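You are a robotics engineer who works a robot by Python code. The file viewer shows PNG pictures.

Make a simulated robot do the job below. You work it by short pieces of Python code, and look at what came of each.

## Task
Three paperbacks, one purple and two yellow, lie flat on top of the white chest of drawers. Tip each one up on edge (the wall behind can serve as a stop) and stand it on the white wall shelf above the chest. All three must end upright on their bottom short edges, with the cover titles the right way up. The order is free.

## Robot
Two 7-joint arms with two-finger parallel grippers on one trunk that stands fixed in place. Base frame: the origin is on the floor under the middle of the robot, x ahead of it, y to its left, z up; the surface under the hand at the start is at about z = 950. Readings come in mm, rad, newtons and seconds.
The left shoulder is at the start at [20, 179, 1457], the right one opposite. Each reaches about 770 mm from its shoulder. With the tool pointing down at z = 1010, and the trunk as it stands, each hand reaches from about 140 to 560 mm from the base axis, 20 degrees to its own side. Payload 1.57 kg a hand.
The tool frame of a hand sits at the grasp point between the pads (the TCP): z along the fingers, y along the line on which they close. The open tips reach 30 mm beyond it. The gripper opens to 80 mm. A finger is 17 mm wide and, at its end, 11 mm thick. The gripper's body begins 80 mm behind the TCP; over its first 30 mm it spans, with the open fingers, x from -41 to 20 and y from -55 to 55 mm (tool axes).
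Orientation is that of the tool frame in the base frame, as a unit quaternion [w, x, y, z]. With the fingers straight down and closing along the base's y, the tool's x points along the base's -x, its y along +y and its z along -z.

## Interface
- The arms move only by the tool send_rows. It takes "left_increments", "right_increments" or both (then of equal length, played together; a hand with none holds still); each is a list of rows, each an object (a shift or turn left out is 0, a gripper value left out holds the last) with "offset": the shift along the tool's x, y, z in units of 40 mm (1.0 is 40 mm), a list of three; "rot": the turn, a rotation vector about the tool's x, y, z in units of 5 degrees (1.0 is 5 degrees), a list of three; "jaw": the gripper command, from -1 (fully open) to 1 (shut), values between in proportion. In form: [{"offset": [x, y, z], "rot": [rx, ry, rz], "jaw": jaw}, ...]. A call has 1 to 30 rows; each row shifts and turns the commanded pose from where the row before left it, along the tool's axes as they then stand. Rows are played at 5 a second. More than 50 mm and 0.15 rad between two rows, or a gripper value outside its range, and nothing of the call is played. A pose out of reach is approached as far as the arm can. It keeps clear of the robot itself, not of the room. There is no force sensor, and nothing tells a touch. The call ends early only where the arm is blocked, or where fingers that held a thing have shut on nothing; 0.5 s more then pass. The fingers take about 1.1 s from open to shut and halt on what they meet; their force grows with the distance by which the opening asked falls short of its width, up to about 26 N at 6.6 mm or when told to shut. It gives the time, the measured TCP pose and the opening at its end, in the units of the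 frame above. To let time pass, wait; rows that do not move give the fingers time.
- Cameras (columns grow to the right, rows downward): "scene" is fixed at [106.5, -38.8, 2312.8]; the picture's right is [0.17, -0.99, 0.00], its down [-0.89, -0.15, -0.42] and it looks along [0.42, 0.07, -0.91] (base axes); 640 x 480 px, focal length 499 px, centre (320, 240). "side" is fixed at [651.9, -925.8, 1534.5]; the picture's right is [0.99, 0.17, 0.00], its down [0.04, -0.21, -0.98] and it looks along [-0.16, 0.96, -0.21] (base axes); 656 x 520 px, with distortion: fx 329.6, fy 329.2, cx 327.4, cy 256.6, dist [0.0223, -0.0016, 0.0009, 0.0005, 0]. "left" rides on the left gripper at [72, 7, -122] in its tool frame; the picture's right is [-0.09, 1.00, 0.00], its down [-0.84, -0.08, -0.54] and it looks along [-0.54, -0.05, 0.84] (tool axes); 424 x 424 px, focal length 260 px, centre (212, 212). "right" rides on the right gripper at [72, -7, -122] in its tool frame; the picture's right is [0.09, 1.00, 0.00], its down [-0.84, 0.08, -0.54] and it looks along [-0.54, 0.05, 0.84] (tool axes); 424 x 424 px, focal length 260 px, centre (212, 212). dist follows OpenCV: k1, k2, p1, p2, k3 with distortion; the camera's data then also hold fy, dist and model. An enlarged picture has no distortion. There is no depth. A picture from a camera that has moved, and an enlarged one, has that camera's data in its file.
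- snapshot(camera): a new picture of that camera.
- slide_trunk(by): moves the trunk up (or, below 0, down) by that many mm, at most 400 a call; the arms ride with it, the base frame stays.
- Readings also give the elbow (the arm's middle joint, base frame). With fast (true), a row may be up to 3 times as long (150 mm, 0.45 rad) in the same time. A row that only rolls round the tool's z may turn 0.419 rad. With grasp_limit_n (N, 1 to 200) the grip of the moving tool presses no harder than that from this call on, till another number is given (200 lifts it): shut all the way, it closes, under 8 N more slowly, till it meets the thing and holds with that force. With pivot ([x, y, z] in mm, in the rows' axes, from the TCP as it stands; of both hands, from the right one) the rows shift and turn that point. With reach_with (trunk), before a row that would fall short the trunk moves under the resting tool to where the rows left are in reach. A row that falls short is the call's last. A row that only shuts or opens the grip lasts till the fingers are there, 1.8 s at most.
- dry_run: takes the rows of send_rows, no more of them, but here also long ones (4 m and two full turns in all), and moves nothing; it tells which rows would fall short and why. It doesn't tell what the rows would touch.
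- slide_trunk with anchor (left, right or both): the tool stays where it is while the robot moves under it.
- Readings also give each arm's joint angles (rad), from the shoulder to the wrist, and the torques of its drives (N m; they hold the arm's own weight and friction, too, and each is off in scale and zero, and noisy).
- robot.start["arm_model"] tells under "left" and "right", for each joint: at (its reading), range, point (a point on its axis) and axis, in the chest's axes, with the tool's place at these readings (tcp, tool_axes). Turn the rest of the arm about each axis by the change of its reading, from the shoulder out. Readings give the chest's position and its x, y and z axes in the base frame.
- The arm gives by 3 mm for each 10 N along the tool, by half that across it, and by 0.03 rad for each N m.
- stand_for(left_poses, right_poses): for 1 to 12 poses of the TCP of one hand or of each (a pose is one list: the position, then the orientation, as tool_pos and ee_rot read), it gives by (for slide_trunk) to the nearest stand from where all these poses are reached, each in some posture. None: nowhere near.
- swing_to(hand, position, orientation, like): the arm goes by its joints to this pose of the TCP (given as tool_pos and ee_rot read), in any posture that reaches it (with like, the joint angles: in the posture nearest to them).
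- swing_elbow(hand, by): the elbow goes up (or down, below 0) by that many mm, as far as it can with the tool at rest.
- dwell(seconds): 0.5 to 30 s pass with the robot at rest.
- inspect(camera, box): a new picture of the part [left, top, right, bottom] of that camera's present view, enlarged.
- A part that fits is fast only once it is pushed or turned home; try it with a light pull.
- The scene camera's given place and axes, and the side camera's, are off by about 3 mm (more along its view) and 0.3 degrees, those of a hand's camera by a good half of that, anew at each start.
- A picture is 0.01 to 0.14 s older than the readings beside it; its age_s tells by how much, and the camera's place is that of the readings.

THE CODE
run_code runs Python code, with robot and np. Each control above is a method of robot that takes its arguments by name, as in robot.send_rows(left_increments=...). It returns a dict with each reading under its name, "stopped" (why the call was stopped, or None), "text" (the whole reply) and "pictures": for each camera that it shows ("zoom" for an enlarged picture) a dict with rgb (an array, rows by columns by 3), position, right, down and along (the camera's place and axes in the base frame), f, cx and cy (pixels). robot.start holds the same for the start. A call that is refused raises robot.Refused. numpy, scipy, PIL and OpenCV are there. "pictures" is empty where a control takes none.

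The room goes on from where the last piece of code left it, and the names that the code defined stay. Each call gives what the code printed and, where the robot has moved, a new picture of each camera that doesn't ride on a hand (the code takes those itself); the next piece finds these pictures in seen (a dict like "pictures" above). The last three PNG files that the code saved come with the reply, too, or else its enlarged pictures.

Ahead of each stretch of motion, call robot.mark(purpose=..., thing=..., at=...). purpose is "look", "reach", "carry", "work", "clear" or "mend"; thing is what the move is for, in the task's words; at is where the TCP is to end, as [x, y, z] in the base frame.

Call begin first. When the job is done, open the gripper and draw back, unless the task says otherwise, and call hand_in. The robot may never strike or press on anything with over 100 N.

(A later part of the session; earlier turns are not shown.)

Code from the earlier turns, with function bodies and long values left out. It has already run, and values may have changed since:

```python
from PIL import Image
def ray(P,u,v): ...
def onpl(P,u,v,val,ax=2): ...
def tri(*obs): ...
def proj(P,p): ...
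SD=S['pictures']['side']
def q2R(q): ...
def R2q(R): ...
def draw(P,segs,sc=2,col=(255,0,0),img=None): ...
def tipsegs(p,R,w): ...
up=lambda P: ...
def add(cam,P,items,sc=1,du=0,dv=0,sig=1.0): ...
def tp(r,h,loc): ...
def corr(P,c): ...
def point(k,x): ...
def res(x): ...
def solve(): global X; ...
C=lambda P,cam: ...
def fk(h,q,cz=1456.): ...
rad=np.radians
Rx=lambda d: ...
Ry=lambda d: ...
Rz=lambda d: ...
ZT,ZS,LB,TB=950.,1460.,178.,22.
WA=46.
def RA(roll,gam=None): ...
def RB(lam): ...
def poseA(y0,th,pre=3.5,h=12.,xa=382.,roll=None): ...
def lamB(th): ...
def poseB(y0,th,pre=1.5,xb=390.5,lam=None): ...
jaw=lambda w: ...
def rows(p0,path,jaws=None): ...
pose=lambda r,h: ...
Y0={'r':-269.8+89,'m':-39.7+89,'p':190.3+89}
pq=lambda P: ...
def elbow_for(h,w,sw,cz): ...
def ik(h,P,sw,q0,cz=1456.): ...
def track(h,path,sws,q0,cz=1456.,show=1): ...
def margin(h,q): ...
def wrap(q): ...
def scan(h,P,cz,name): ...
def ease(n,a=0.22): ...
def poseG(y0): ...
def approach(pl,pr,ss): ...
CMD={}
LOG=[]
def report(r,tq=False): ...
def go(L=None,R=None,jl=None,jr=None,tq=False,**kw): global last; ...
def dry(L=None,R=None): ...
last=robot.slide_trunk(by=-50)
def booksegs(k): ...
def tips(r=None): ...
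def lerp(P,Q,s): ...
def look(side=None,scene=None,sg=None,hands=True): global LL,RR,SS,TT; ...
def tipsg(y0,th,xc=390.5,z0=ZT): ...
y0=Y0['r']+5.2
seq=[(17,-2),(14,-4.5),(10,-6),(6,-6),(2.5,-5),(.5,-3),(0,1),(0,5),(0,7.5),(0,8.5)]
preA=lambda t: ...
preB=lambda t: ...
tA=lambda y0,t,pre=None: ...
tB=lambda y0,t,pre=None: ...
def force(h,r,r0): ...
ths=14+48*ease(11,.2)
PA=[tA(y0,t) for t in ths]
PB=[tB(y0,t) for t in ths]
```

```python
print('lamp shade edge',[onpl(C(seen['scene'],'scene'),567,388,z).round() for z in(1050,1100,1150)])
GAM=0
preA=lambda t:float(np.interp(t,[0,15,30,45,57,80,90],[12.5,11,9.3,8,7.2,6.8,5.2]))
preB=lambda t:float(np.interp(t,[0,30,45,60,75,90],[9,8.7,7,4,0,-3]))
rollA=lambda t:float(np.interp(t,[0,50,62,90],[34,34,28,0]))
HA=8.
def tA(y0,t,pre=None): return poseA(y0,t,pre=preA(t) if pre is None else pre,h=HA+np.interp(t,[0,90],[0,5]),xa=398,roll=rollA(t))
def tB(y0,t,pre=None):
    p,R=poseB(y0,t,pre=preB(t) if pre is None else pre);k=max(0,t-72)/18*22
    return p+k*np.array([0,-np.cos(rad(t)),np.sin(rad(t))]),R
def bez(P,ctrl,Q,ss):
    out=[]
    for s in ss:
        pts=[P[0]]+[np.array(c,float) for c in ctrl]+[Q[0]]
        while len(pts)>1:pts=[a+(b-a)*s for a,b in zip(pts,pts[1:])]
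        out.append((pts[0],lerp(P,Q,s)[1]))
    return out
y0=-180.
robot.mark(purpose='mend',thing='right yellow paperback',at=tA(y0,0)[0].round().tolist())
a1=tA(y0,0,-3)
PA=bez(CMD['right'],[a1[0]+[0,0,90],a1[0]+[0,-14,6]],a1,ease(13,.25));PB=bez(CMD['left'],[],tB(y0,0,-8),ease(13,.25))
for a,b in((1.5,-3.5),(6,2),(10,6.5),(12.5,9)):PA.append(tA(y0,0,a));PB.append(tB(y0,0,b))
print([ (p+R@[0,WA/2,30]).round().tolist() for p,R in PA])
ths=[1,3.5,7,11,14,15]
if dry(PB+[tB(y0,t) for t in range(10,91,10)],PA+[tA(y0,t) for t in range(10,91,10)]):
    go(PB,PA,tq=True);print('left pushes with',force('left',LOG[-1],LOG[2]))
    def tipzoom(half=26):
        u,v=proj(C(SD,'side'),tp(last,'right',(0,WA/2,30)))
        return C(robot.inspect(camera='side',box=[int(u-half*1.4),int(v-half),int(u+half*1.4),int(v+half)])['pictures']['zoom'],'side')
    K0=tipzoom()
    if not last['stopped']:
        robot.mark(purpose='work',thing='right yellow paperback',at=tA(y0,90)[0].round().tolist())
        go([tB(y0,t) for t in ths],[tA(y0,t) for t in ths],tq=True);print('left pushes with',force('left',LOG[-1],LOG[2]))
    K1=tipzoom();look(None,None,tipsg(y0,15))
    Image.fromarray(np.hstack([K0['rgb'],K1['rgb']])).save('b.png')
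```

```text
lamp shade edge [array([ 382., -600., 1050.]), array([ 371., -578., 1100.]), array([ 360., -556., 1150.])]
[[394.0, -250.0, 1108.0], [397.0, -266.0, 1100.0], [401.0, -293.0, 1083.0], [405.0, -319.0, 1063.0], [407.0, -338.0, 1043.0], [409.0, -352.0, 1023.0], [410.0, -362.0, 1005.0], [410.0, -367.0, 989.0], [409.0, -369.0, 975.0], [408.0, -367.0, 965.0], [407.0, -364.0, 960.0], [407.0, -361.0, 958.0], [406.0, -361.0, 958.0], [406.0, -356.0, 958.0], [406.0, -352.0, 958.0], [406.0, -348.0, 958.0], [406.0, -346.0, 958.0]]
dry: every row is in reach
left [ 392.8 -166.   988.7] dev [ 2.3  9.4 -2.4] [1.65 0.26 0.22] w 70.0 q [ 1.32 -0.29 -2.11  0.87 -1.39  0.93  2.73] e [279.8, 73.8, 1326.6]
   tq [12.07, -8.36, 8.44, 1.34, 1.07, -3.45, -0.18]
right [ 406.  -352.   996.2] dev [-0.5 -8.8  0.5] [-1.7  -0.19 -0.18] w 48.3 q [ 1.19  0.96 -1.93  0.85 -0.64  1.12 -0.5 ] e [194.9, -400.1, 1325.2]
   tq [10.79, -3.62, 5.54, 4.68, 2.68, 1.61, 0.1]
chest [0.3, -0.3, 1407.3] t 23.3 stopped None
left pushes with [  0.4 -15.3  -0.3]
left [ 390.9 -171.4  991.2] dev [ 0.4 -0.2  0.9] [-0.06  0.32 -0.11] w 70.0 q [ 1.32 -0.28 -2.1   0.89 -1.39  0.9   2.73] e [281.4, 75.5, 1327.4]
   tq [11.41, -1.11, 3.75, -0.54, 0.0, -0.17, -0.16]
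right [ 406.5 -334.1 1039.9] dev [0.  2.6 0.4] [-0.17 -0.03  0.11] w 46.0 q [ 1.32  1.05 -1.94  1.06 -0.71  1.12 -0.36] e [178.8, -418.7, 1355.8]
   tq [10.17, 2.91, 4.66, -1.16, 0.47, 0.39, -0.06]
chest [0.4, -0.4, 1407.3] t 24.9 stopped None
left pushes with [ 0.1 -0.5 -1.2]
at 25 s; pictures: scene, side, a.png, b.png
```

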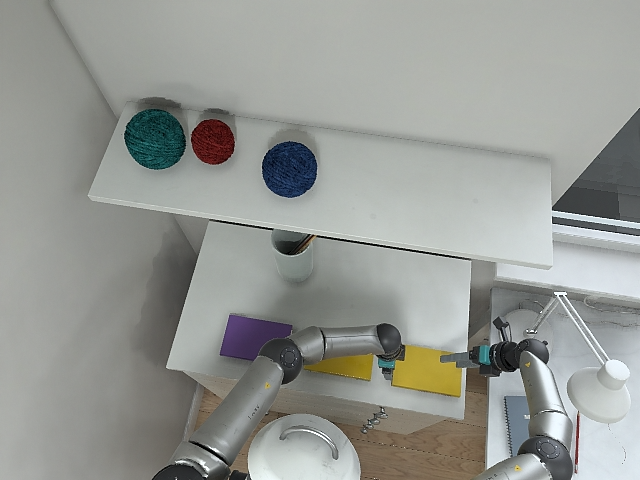

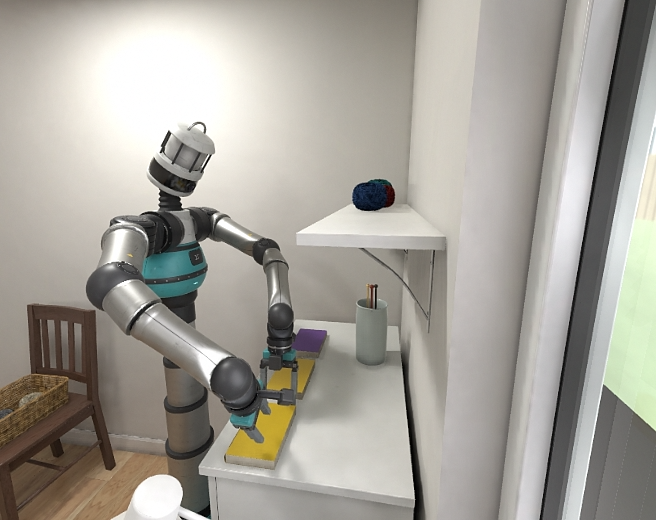

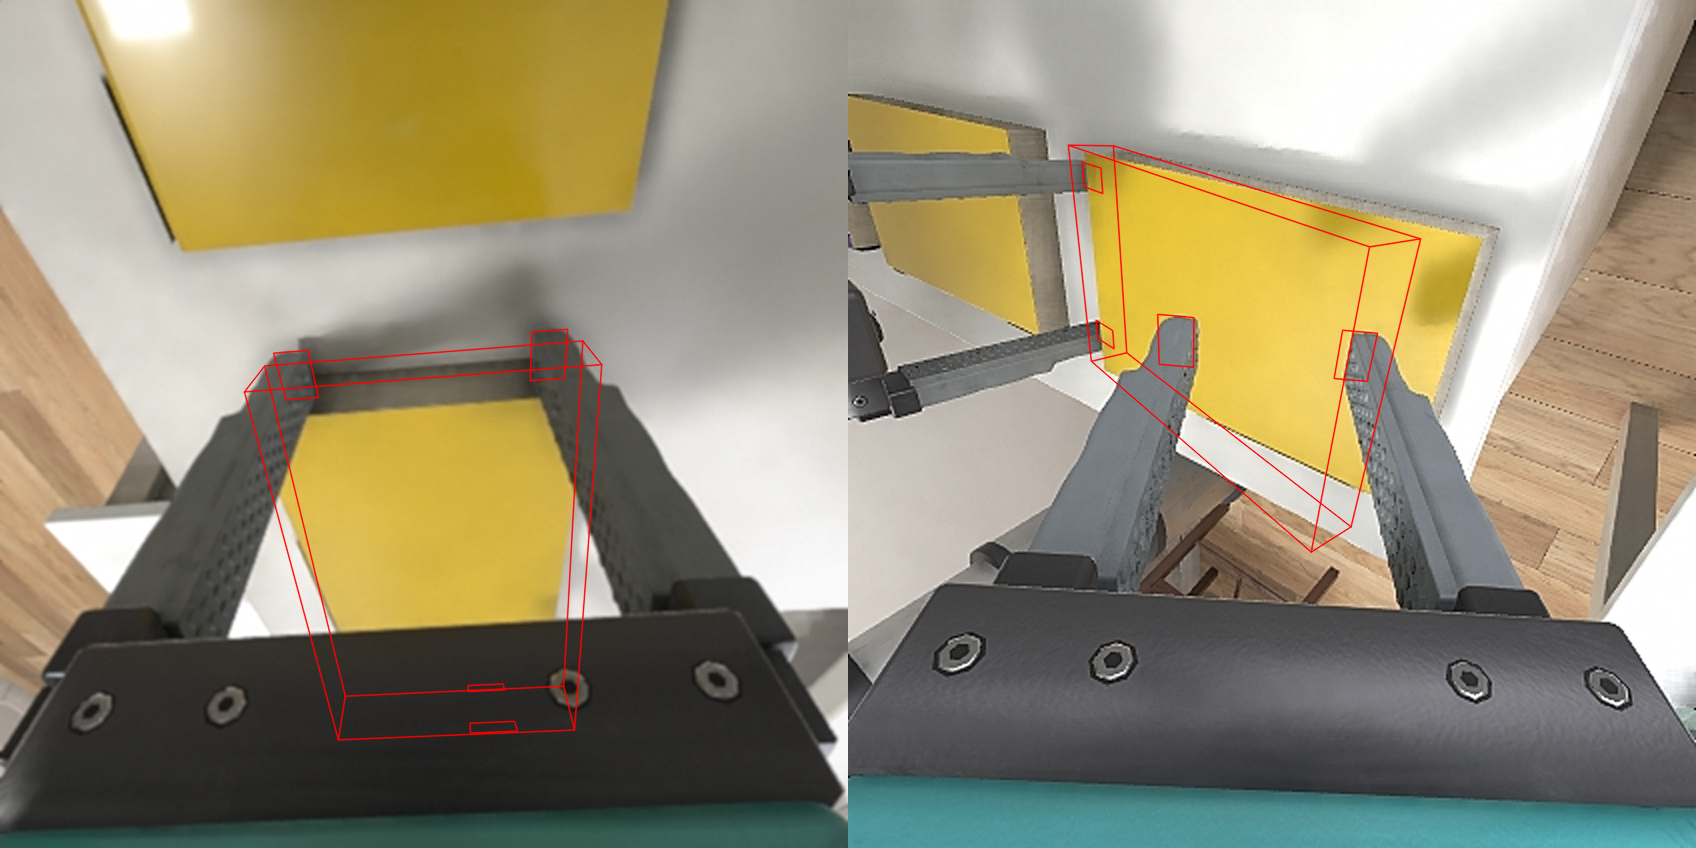

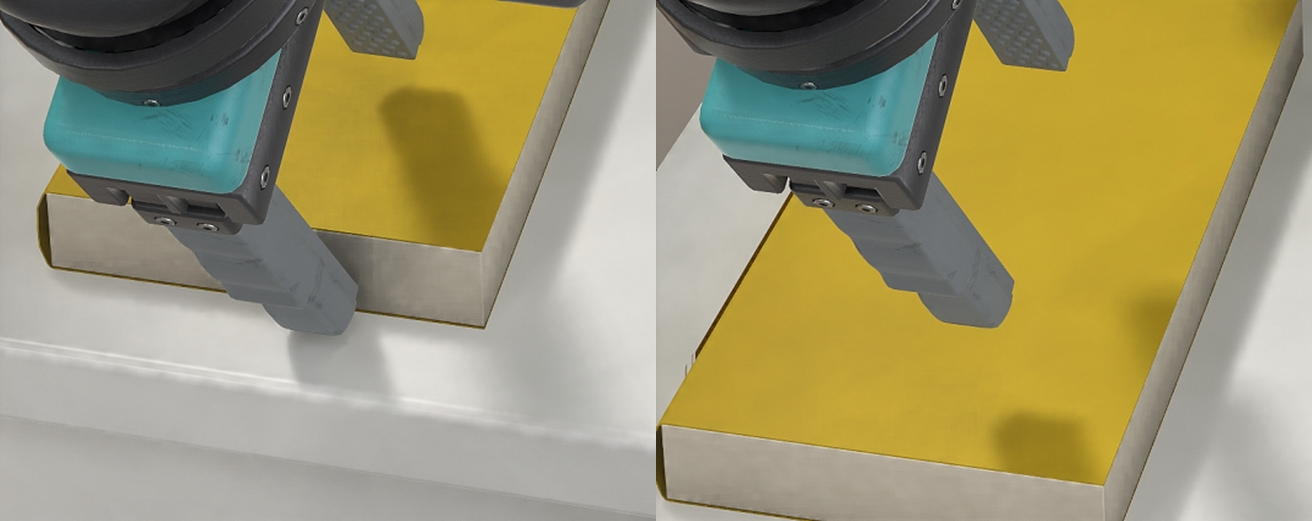

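```python
TT=C(robot.inspect(camera='scene',box=[370,320,490,410])['pictures']['zoom'],'scene');Image.fromarray(draw(TT,tipsg(-185.5,0)+tips())).save('c.png')
GAM=20
preA=lambda t:float(np.interp(t,[0,30,60,80,90],[11.5,10,7.8,6.8,5.5]))
preB=lambda t:float(np.interp(t,[0,30,45,60,75,90],[8,7.5,6,3.5,0,-3]))
def tA(y0,t,pre=None): return poseA(y0,t,pre=preA(t) if pre is None else pre,h=np.interp(t,[0,90],[9.5,12]),xa=388,roll=np.interp(t,[0,90],[35,5]))
y0=-181.
robot.mark(purpose='mend',thing='right yellow paperback',at=tA(y0,0,-8)[0].round().tolist())
a1=tA(y0,0,-8)
PA=bez(CMD['right'],[a1[0]+[0,-6,45],a1[0]+[0,-9,4]],a1,ease(8,.3))
if dry(None,PA):go(None,PA)
inc=np.array([.4,1.1,2,2.6,3.2,3.7,4.2]+[4.7]*12+[4.3,3.8,3.2,2.5,1.6,.7]);THS=np.cumsum(inc)*90/inc.sum()
PA=[tA(y0,0,a) for a in(-4.5,1,6.5,10.3,11.5)]+[tA(y0,t) for t in THS];PB=[tB(y0,0,b) for b in(4,5,6.5,7.7,8)]+[tB(y0,t) for t in THS]
robot.mark(purpose='work',thing='right yellow paperback',at=tA(y0,90)[0].round().tolist())
if dry(PB,PA):go(PB,PA,tq=True)
look([215,315,355,425],None,tipsg(y0,90))
```

```text
dry: every row is in reach
left [ 390.7 -171.4  991.2] dev [ 0.2 -0.2  0.9] [-0.06  0.32 -0.11] w 70.0 q [ 1.32 -0.28 -2.1   0.89 -1.39  0.9   2.73] e [283.5, 78.0, 1325.3]
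right [ 385.3 -365.7  999.1] dev [-0.4  0.3  0.9] [ 0.15 -0.06  0.4 ] w 46.0 q [ 1.04  1.25 -1.81  1.25 -0.47  0.7  -0.68] e [118.0, -447.9, 1344.2]
chest [0.3, -0.4, 1407.3] t 26.6 stopped None
dry: every row is in reach
left [ 390.3 -131.2 1002.9] dev [-0.2  0.3 -0.4] [-0.08  0.03  0.08] w 70.0 q [ 1.27  0.18 -1.97  1.33 -1.4   0.49  2.55] e [294.2, 208.7, 1308.1]
   tq [12.29, -0.13, 5.26, 1.01, 0.13, -0.37, -0.08]
right [ 384.7 -146.4 1155.1] dev [-1.   2.4 -0.4] [-0.16 -0.31  0.26] w 46.0 q [ 1.74  0.96 -1.98  2.23 -2.    1.13  1.4 ] e [209.4, -405.2, 1425.6]
   tq [9.8, -0.73, 5.43, 0.02, -0.31, -0.04, 0.0]
chest [0.2, -0.2, 1403.9] t 33.1 stopped None
at 33 s; pictures: scene, side, c.png, a.png, b.png
```

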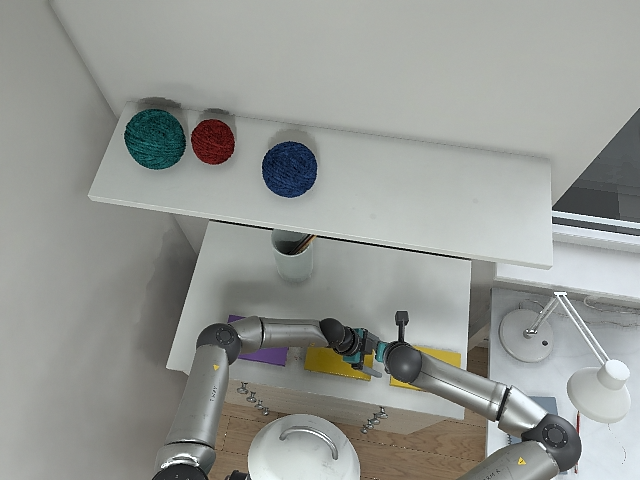

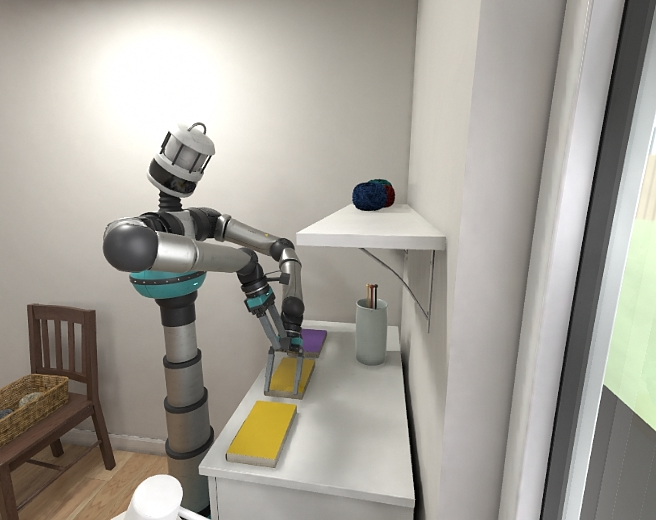

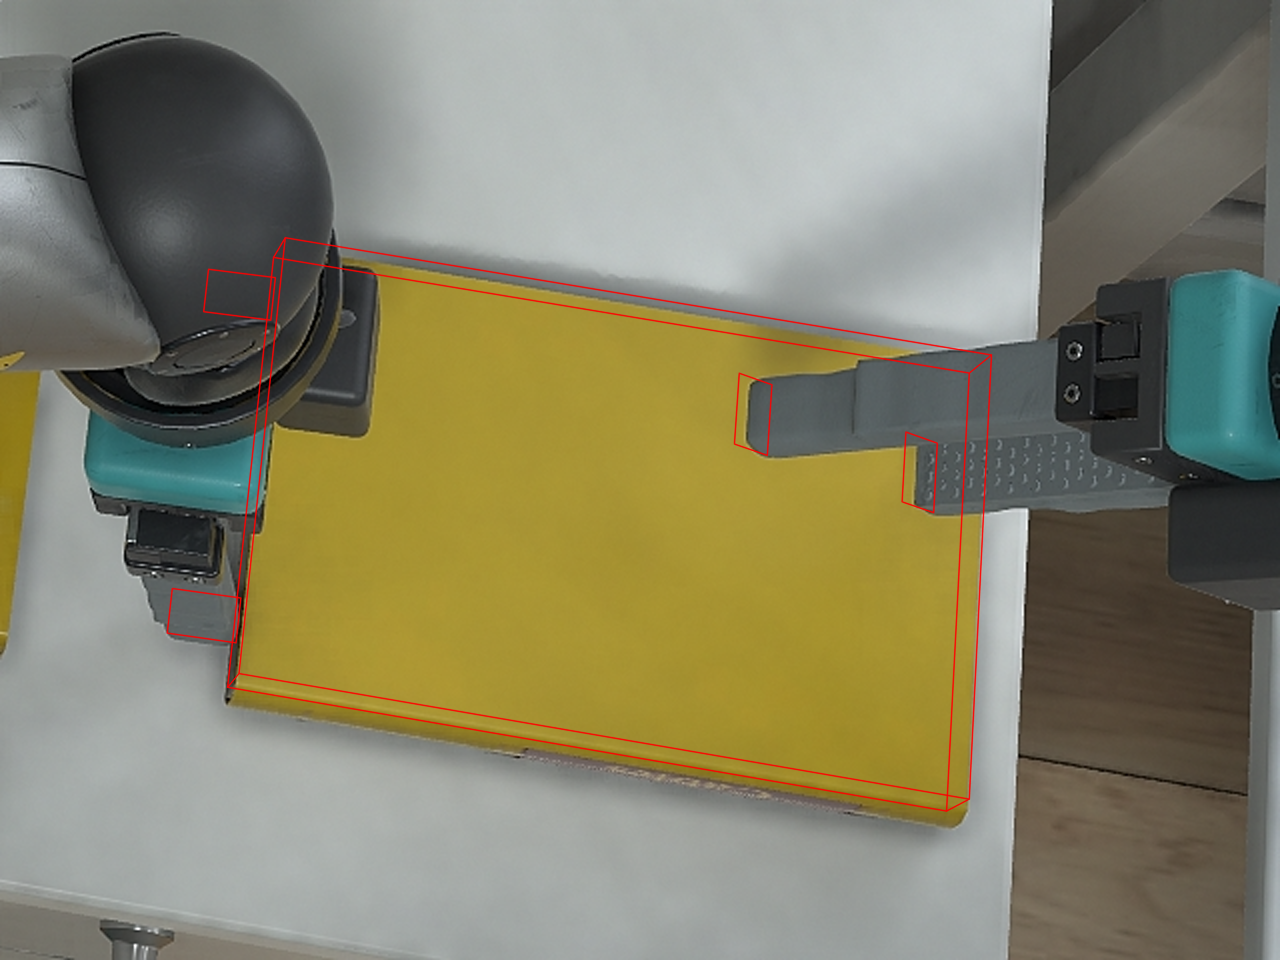

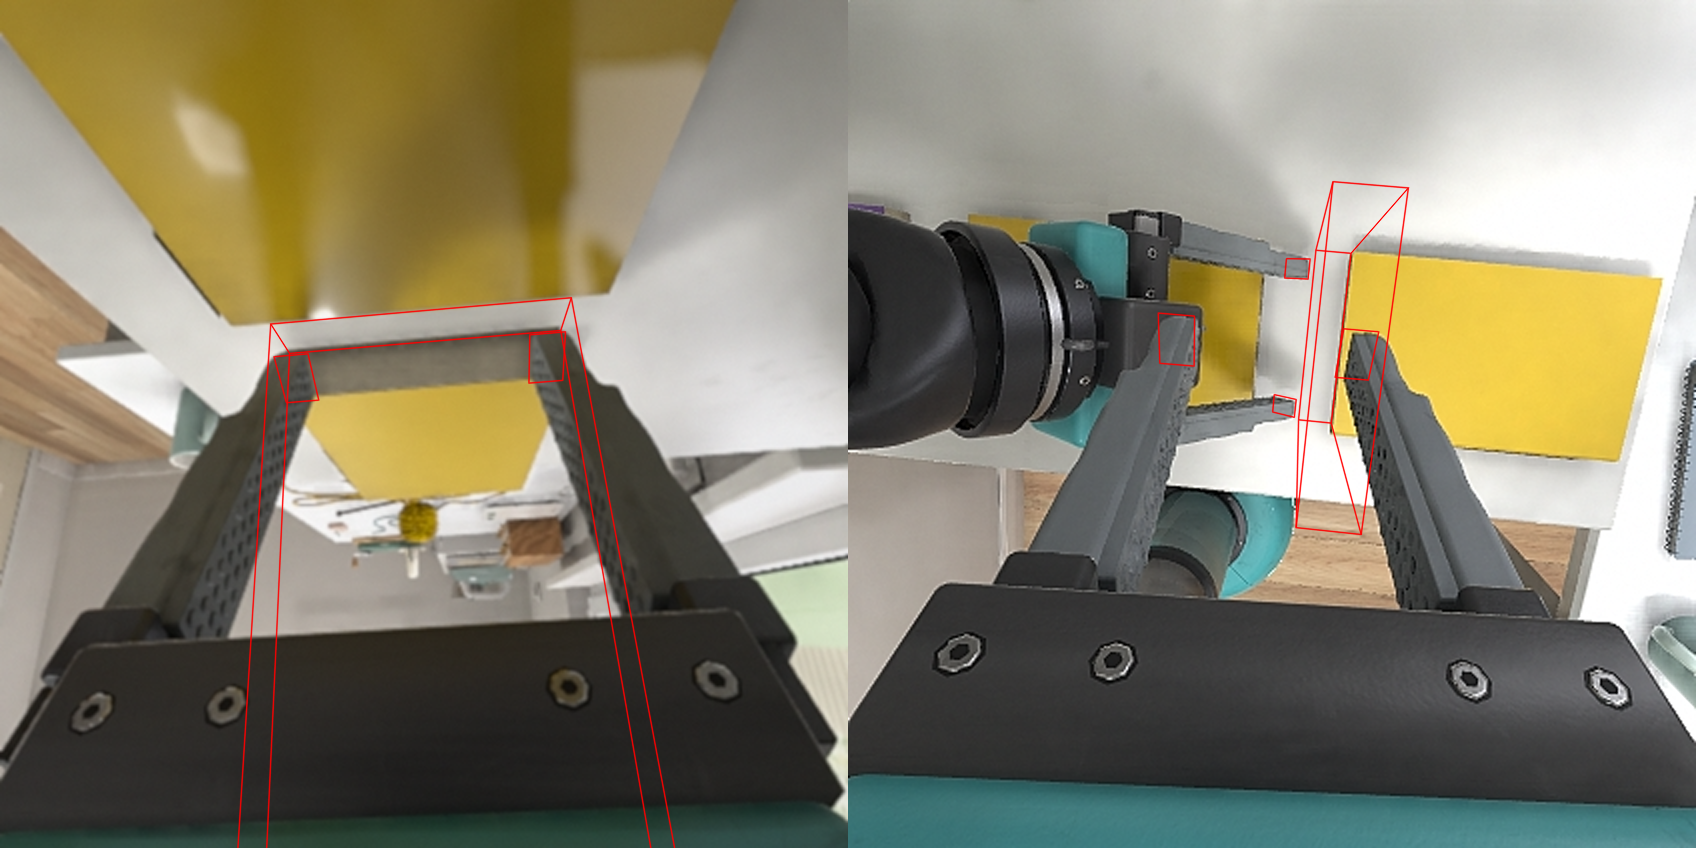

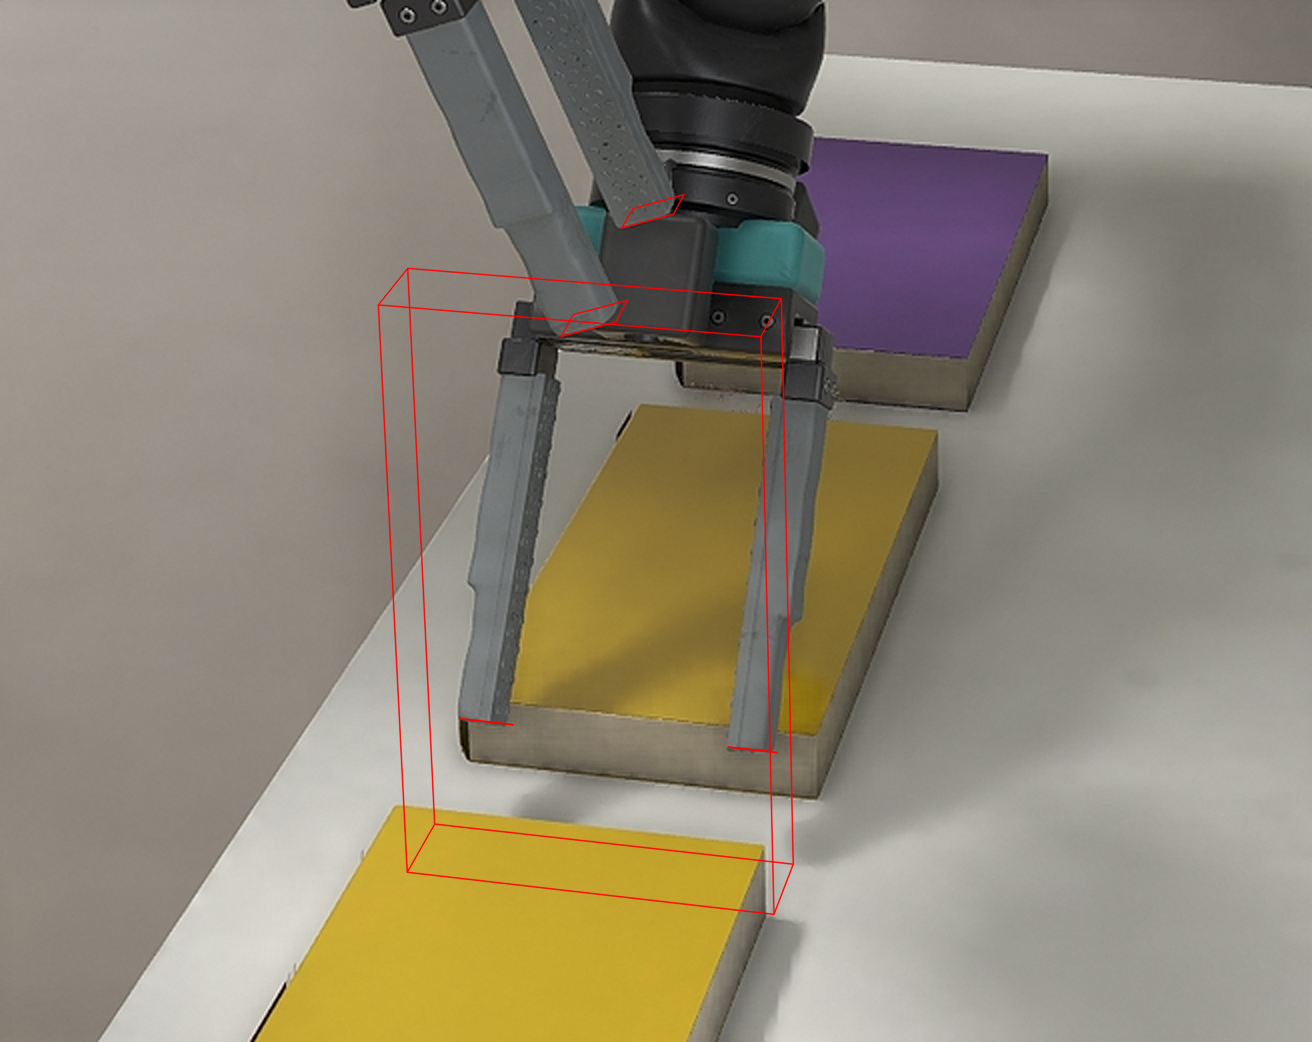

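```python
WP=60.;RHO=94.
def poseP(h,B,th,pre,psi,hh=11.,roll=30,g0=15):
    xf,yt=B;t=rad(th);e1=np.array([-np.cos(t),0,np.sin(t)]);e2=np.array([np.sin(t),0,np.cos(t)])
    s=1 if h=='right' else -1
    R=Ry(psi)@RA(s*roll,g0)
    c=np.array([xf,yt+pre if s>0 else yt+LB-pre,ZT])+RHO*e1+hh*e2
    return c-R@np.array([-8.5,s*WP/2,30]),R
def edgesg(B,th):
    xf,yt=B;t=rad(th);e1=np.array([-np.cos(t),0,np.sin(t)]);e2=np.array([np.sin(t),0,np.cos(t)]);o=[]
    P=lambda a,b,c:np.array([xf,yt+a*LB,ZT])+b*109*e1+c*TB*e2
    for i in(0,1):
        for j in(0,1):o+=[(P(0,i,j),P(1,i,j)),(P(i,0,j),P(i,1,j)),(P(i,j,0),P(i,j,1))]
    return o
BK=(442.,-359.5)
for psi in(-45,-35,-25):
    p,R=poseP('right',BK,0,0,psi);print(psi,'tool z',R[:,2],'lowest',[min((p+R@[x,s*(WP/2+y),30])[2] for x in(-8.5,8.5) for y in(0,11)).round(1) for s in(1,-1)],'wrist',(p-210*R[:,2]).round())
for psi0 in(-45,-35,-25):
    PS=lambda t:max(psi0,20-(90-t))
    pth={}
    for h in('left','right'):
        a=poseP(h,BK,0,-6,psi0)
        pth[h]=bez(CMD[h],[CMD[h][0]+[0,0,40 if h=='left' else 0],a[0]+[0,0,50]],a,np.linspace(0,1,9)[1:])+[poseP(h,BK,t,6,PS(t)) for t in range(0,91,10)]
    print(psi0);dry(pth['left'],pth['right'])
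look([205,375,330,475],None,edgesg(BK,0))
```

```text
-45 tool z [ 0.775  0.483 -0.408] lowest [np.float64(957.1), np.float64(982.2)] wrist [ 156. -451. 1077.]
-35 tool z [ 0.692  0.483 -0.537] lowest [np.float64(956.5), np.float64(985.6)] wrist [ 179. -451. 1108.]
-25 tool z [ 0.588  0.483 -0.649] lowest [np.float64(956.0), np.float64(988.2)] wrist [ 207. -451. 1135.]
-45
dry: left hand would fall short: row 6, 7, 8, 9, 10, 11, 12, 13 (row 6: joint 5, 7 at its end (1 is at the shoulder); short by 5.0 mm and 0.07 rad; another posture of the arm reaches the last pose; with reach_with the robot looks for a place from which the rows are in reach)
right hand would fall short: row 14, 15, 16, 17, 18 (row 14: joint 5 at its end (1 is at the shoulder); short by 25.0 mm and 0.192 rad; another posture of the arm reaches the last pose; with reach_with the robot looks for a place from which the rows are in reach)
-35
dry: left hand would fall short: row 7, 8, 9, 10, 11, 12, 13 (row 7: joint 5, 7 at its end (1 is at the shoulder); short by 8.0 mm and 0.122 rad; another posture of the arm reaches the last pose; with reach_with the robot looks for a place from which the rows are in reach)
-25
dry: left hand would fall short: row 8, 9, 10, 11 (row 8: joint 5, 7 at its end (1 is at the shoulder); short by 12.0 mm and 0.157 rad; another posture of the arm reaches the last pose; with reach_with the robot looks for a place from which the rows are in reach)
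at 33 s; pictures: scene, side, a.png, b.png
```

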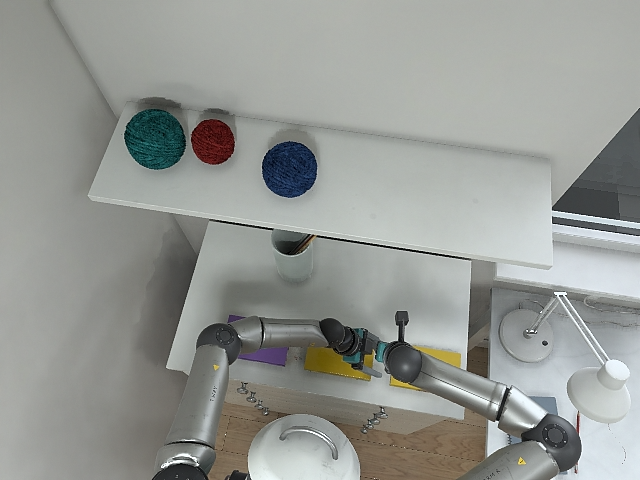

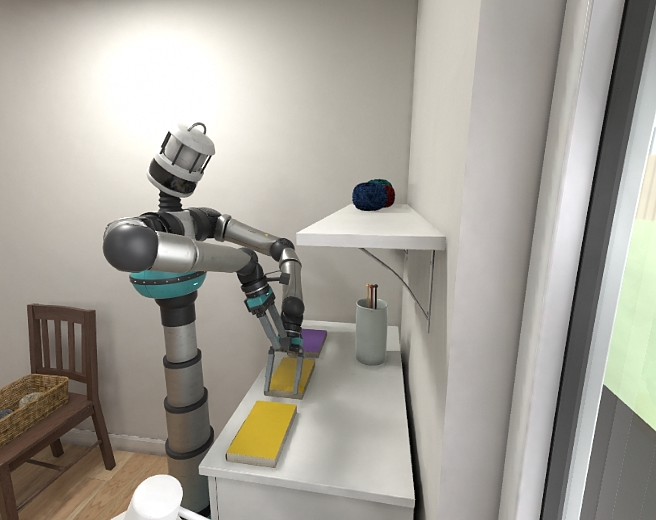

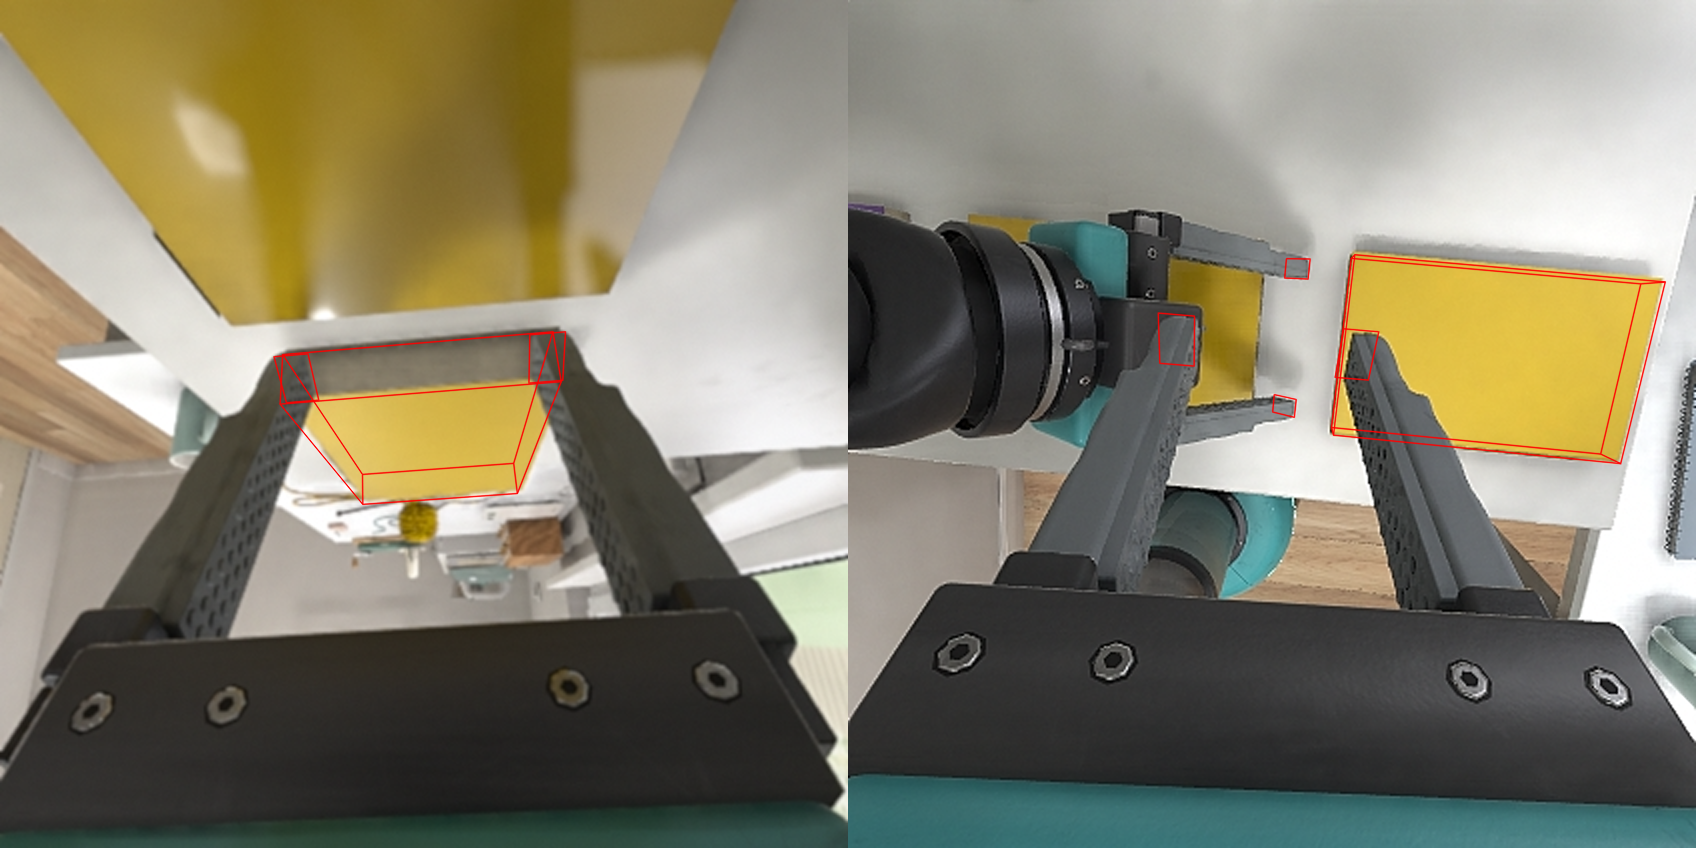

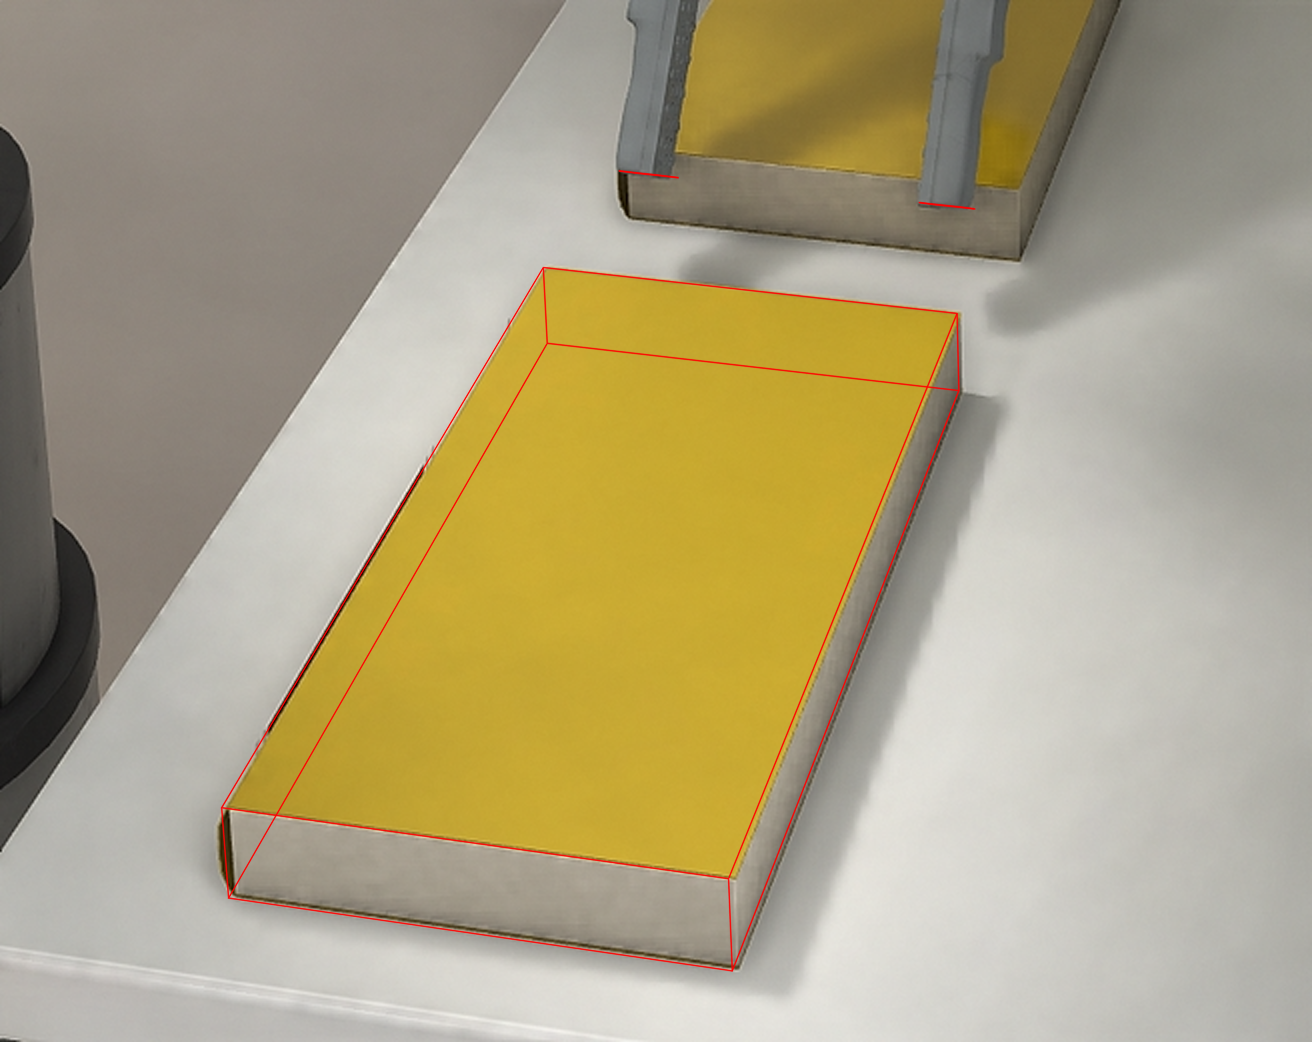

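```python
BK=(443.,-359.)
PS0={'right':-30,'left':-10}
PS=lambda h,t:max(PS0[h],20-(90-t))
tP=lambda h,B,t,pre:poseP(h,B,t,pre,PS(h,t),hh=10)
pth={}
for h in('left','right'):
    a=tP(h,BK,0,-5);s_=1 if h=='left' else -1
    ctrl=[CMD[h][0]+[0,0,45],a[0]+[0,10,70]] if h=='left' else [CMD[h][0]+[0,-130,0],a[0]+[0,-14,50]]
    pth[h]=bez(CMD[h],ctrl,a,ease(18,.22))
def tipmin(P,w):
    return [[(P[0]+P[1]@[0,s*(w/2+5),30])[1].round(),min((P[0]+P[1]@[x,s*(w/2+y),30])[2] for x in(-8.5,8.5) for y in(0,11)).round()] for s in(1,-1)]
print(np.array([np.ravel(tipmin(P,WP)+tipmin(Q,WP)) for P,Q in zip(pth['left'],pth['right'])]))
ok=dry(pth['left']+[tP('left',BK,t,6) for t in range(0,91,10)],pth['right']+[tP('right',BK,t,6) for t in range(0,91,10)])
if ok:
    robot.mark(purpose='mend',thing='right yellow paperback',at=pth['right'][-1][0].round().tolist())
    go(pth['left'],pth['right'],jaw(WP),jaw(WP),tq=True)
    look([195,365,330,475],[350,320,490,425],edgesg(BK,0))
```

```text
[[-149.  975. -149.  974. -183. 1121. -113. 1127.]
 [-150.  978. -148.  976. -191. 1120. -121. 1127.]
 [-152.  986. -146.  980. -209. 1118. -140. 1126.]
 [-156.  996. -144.  985. -233. 1113. -163. 1123.]
 [-162. 1006. -144.  989. -256. 1105. -187. 1117.]
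 [-168. 1015. -144.  993. -277. 1094. -209. 1109.]
 [-175. 1022. -145.  996. -297. 1082. -229. 1099.]
 [-182. 1028. -147.  998. -314. 1069. -247. 1087.]
 [-190. 1032. -149.  999. -330. 1055. -263. 1075.]
 [-197. 1034. -152.  998. -343. 1040. -277. 1061.]
 [-204. 1034. -155.  997. -354. 1024. -289. 1048.]
 [-211. 1031. -158.  993. -363. 1009. -298. 1034.]
 [-218. 1025. -162.  986. -369.  994. -305. 1020.]
 [-223. 1016. -165.  978. -372.  980. -309. 1008.]
 [-228. 1005. -168.  968. -372.  967. -310.  997.]
 [-230.  995. -170.  959. -371.  959. -310.  990.]
 [-231.  990. -170.  955. -370.  956. -309.  986.]
 [-231.  990. -171.  955. -369.  955. -309.  986.]]
dry: every row is in reach
left [ 342.7 -184.   999.9] dev [ 0.6  2.4 -1.5] [-0.26  0.21 -0.15] w 59.9 q [ 1.29 -0.05 -2.17  1.6  -2.74  0.78  2.4 ] e [293.8, 140.7, 1312.5]
   tq [9.69, -1.39, 4.84, 0.72, -0.32, -0.08, -0.19]
right [ 328.9 -353.3  996.7] dev [0.5 0.3 0.1] [ 0.15 -0.05  0.07] w 59.9 q [ 1.18  1.41 -2.3   1.59  0.83  0.52 -2.27] e [75.6, -462.4, 1366.4]
   tq [5.81, 5.11, 2.86, 0.35, 0.05, 0.76, -0.01]
chest [1.0, 0.3, 1406.9] t 37.6 stopped None
at 38 s; pictures: scene, side, a.png, b.png, c.png
```

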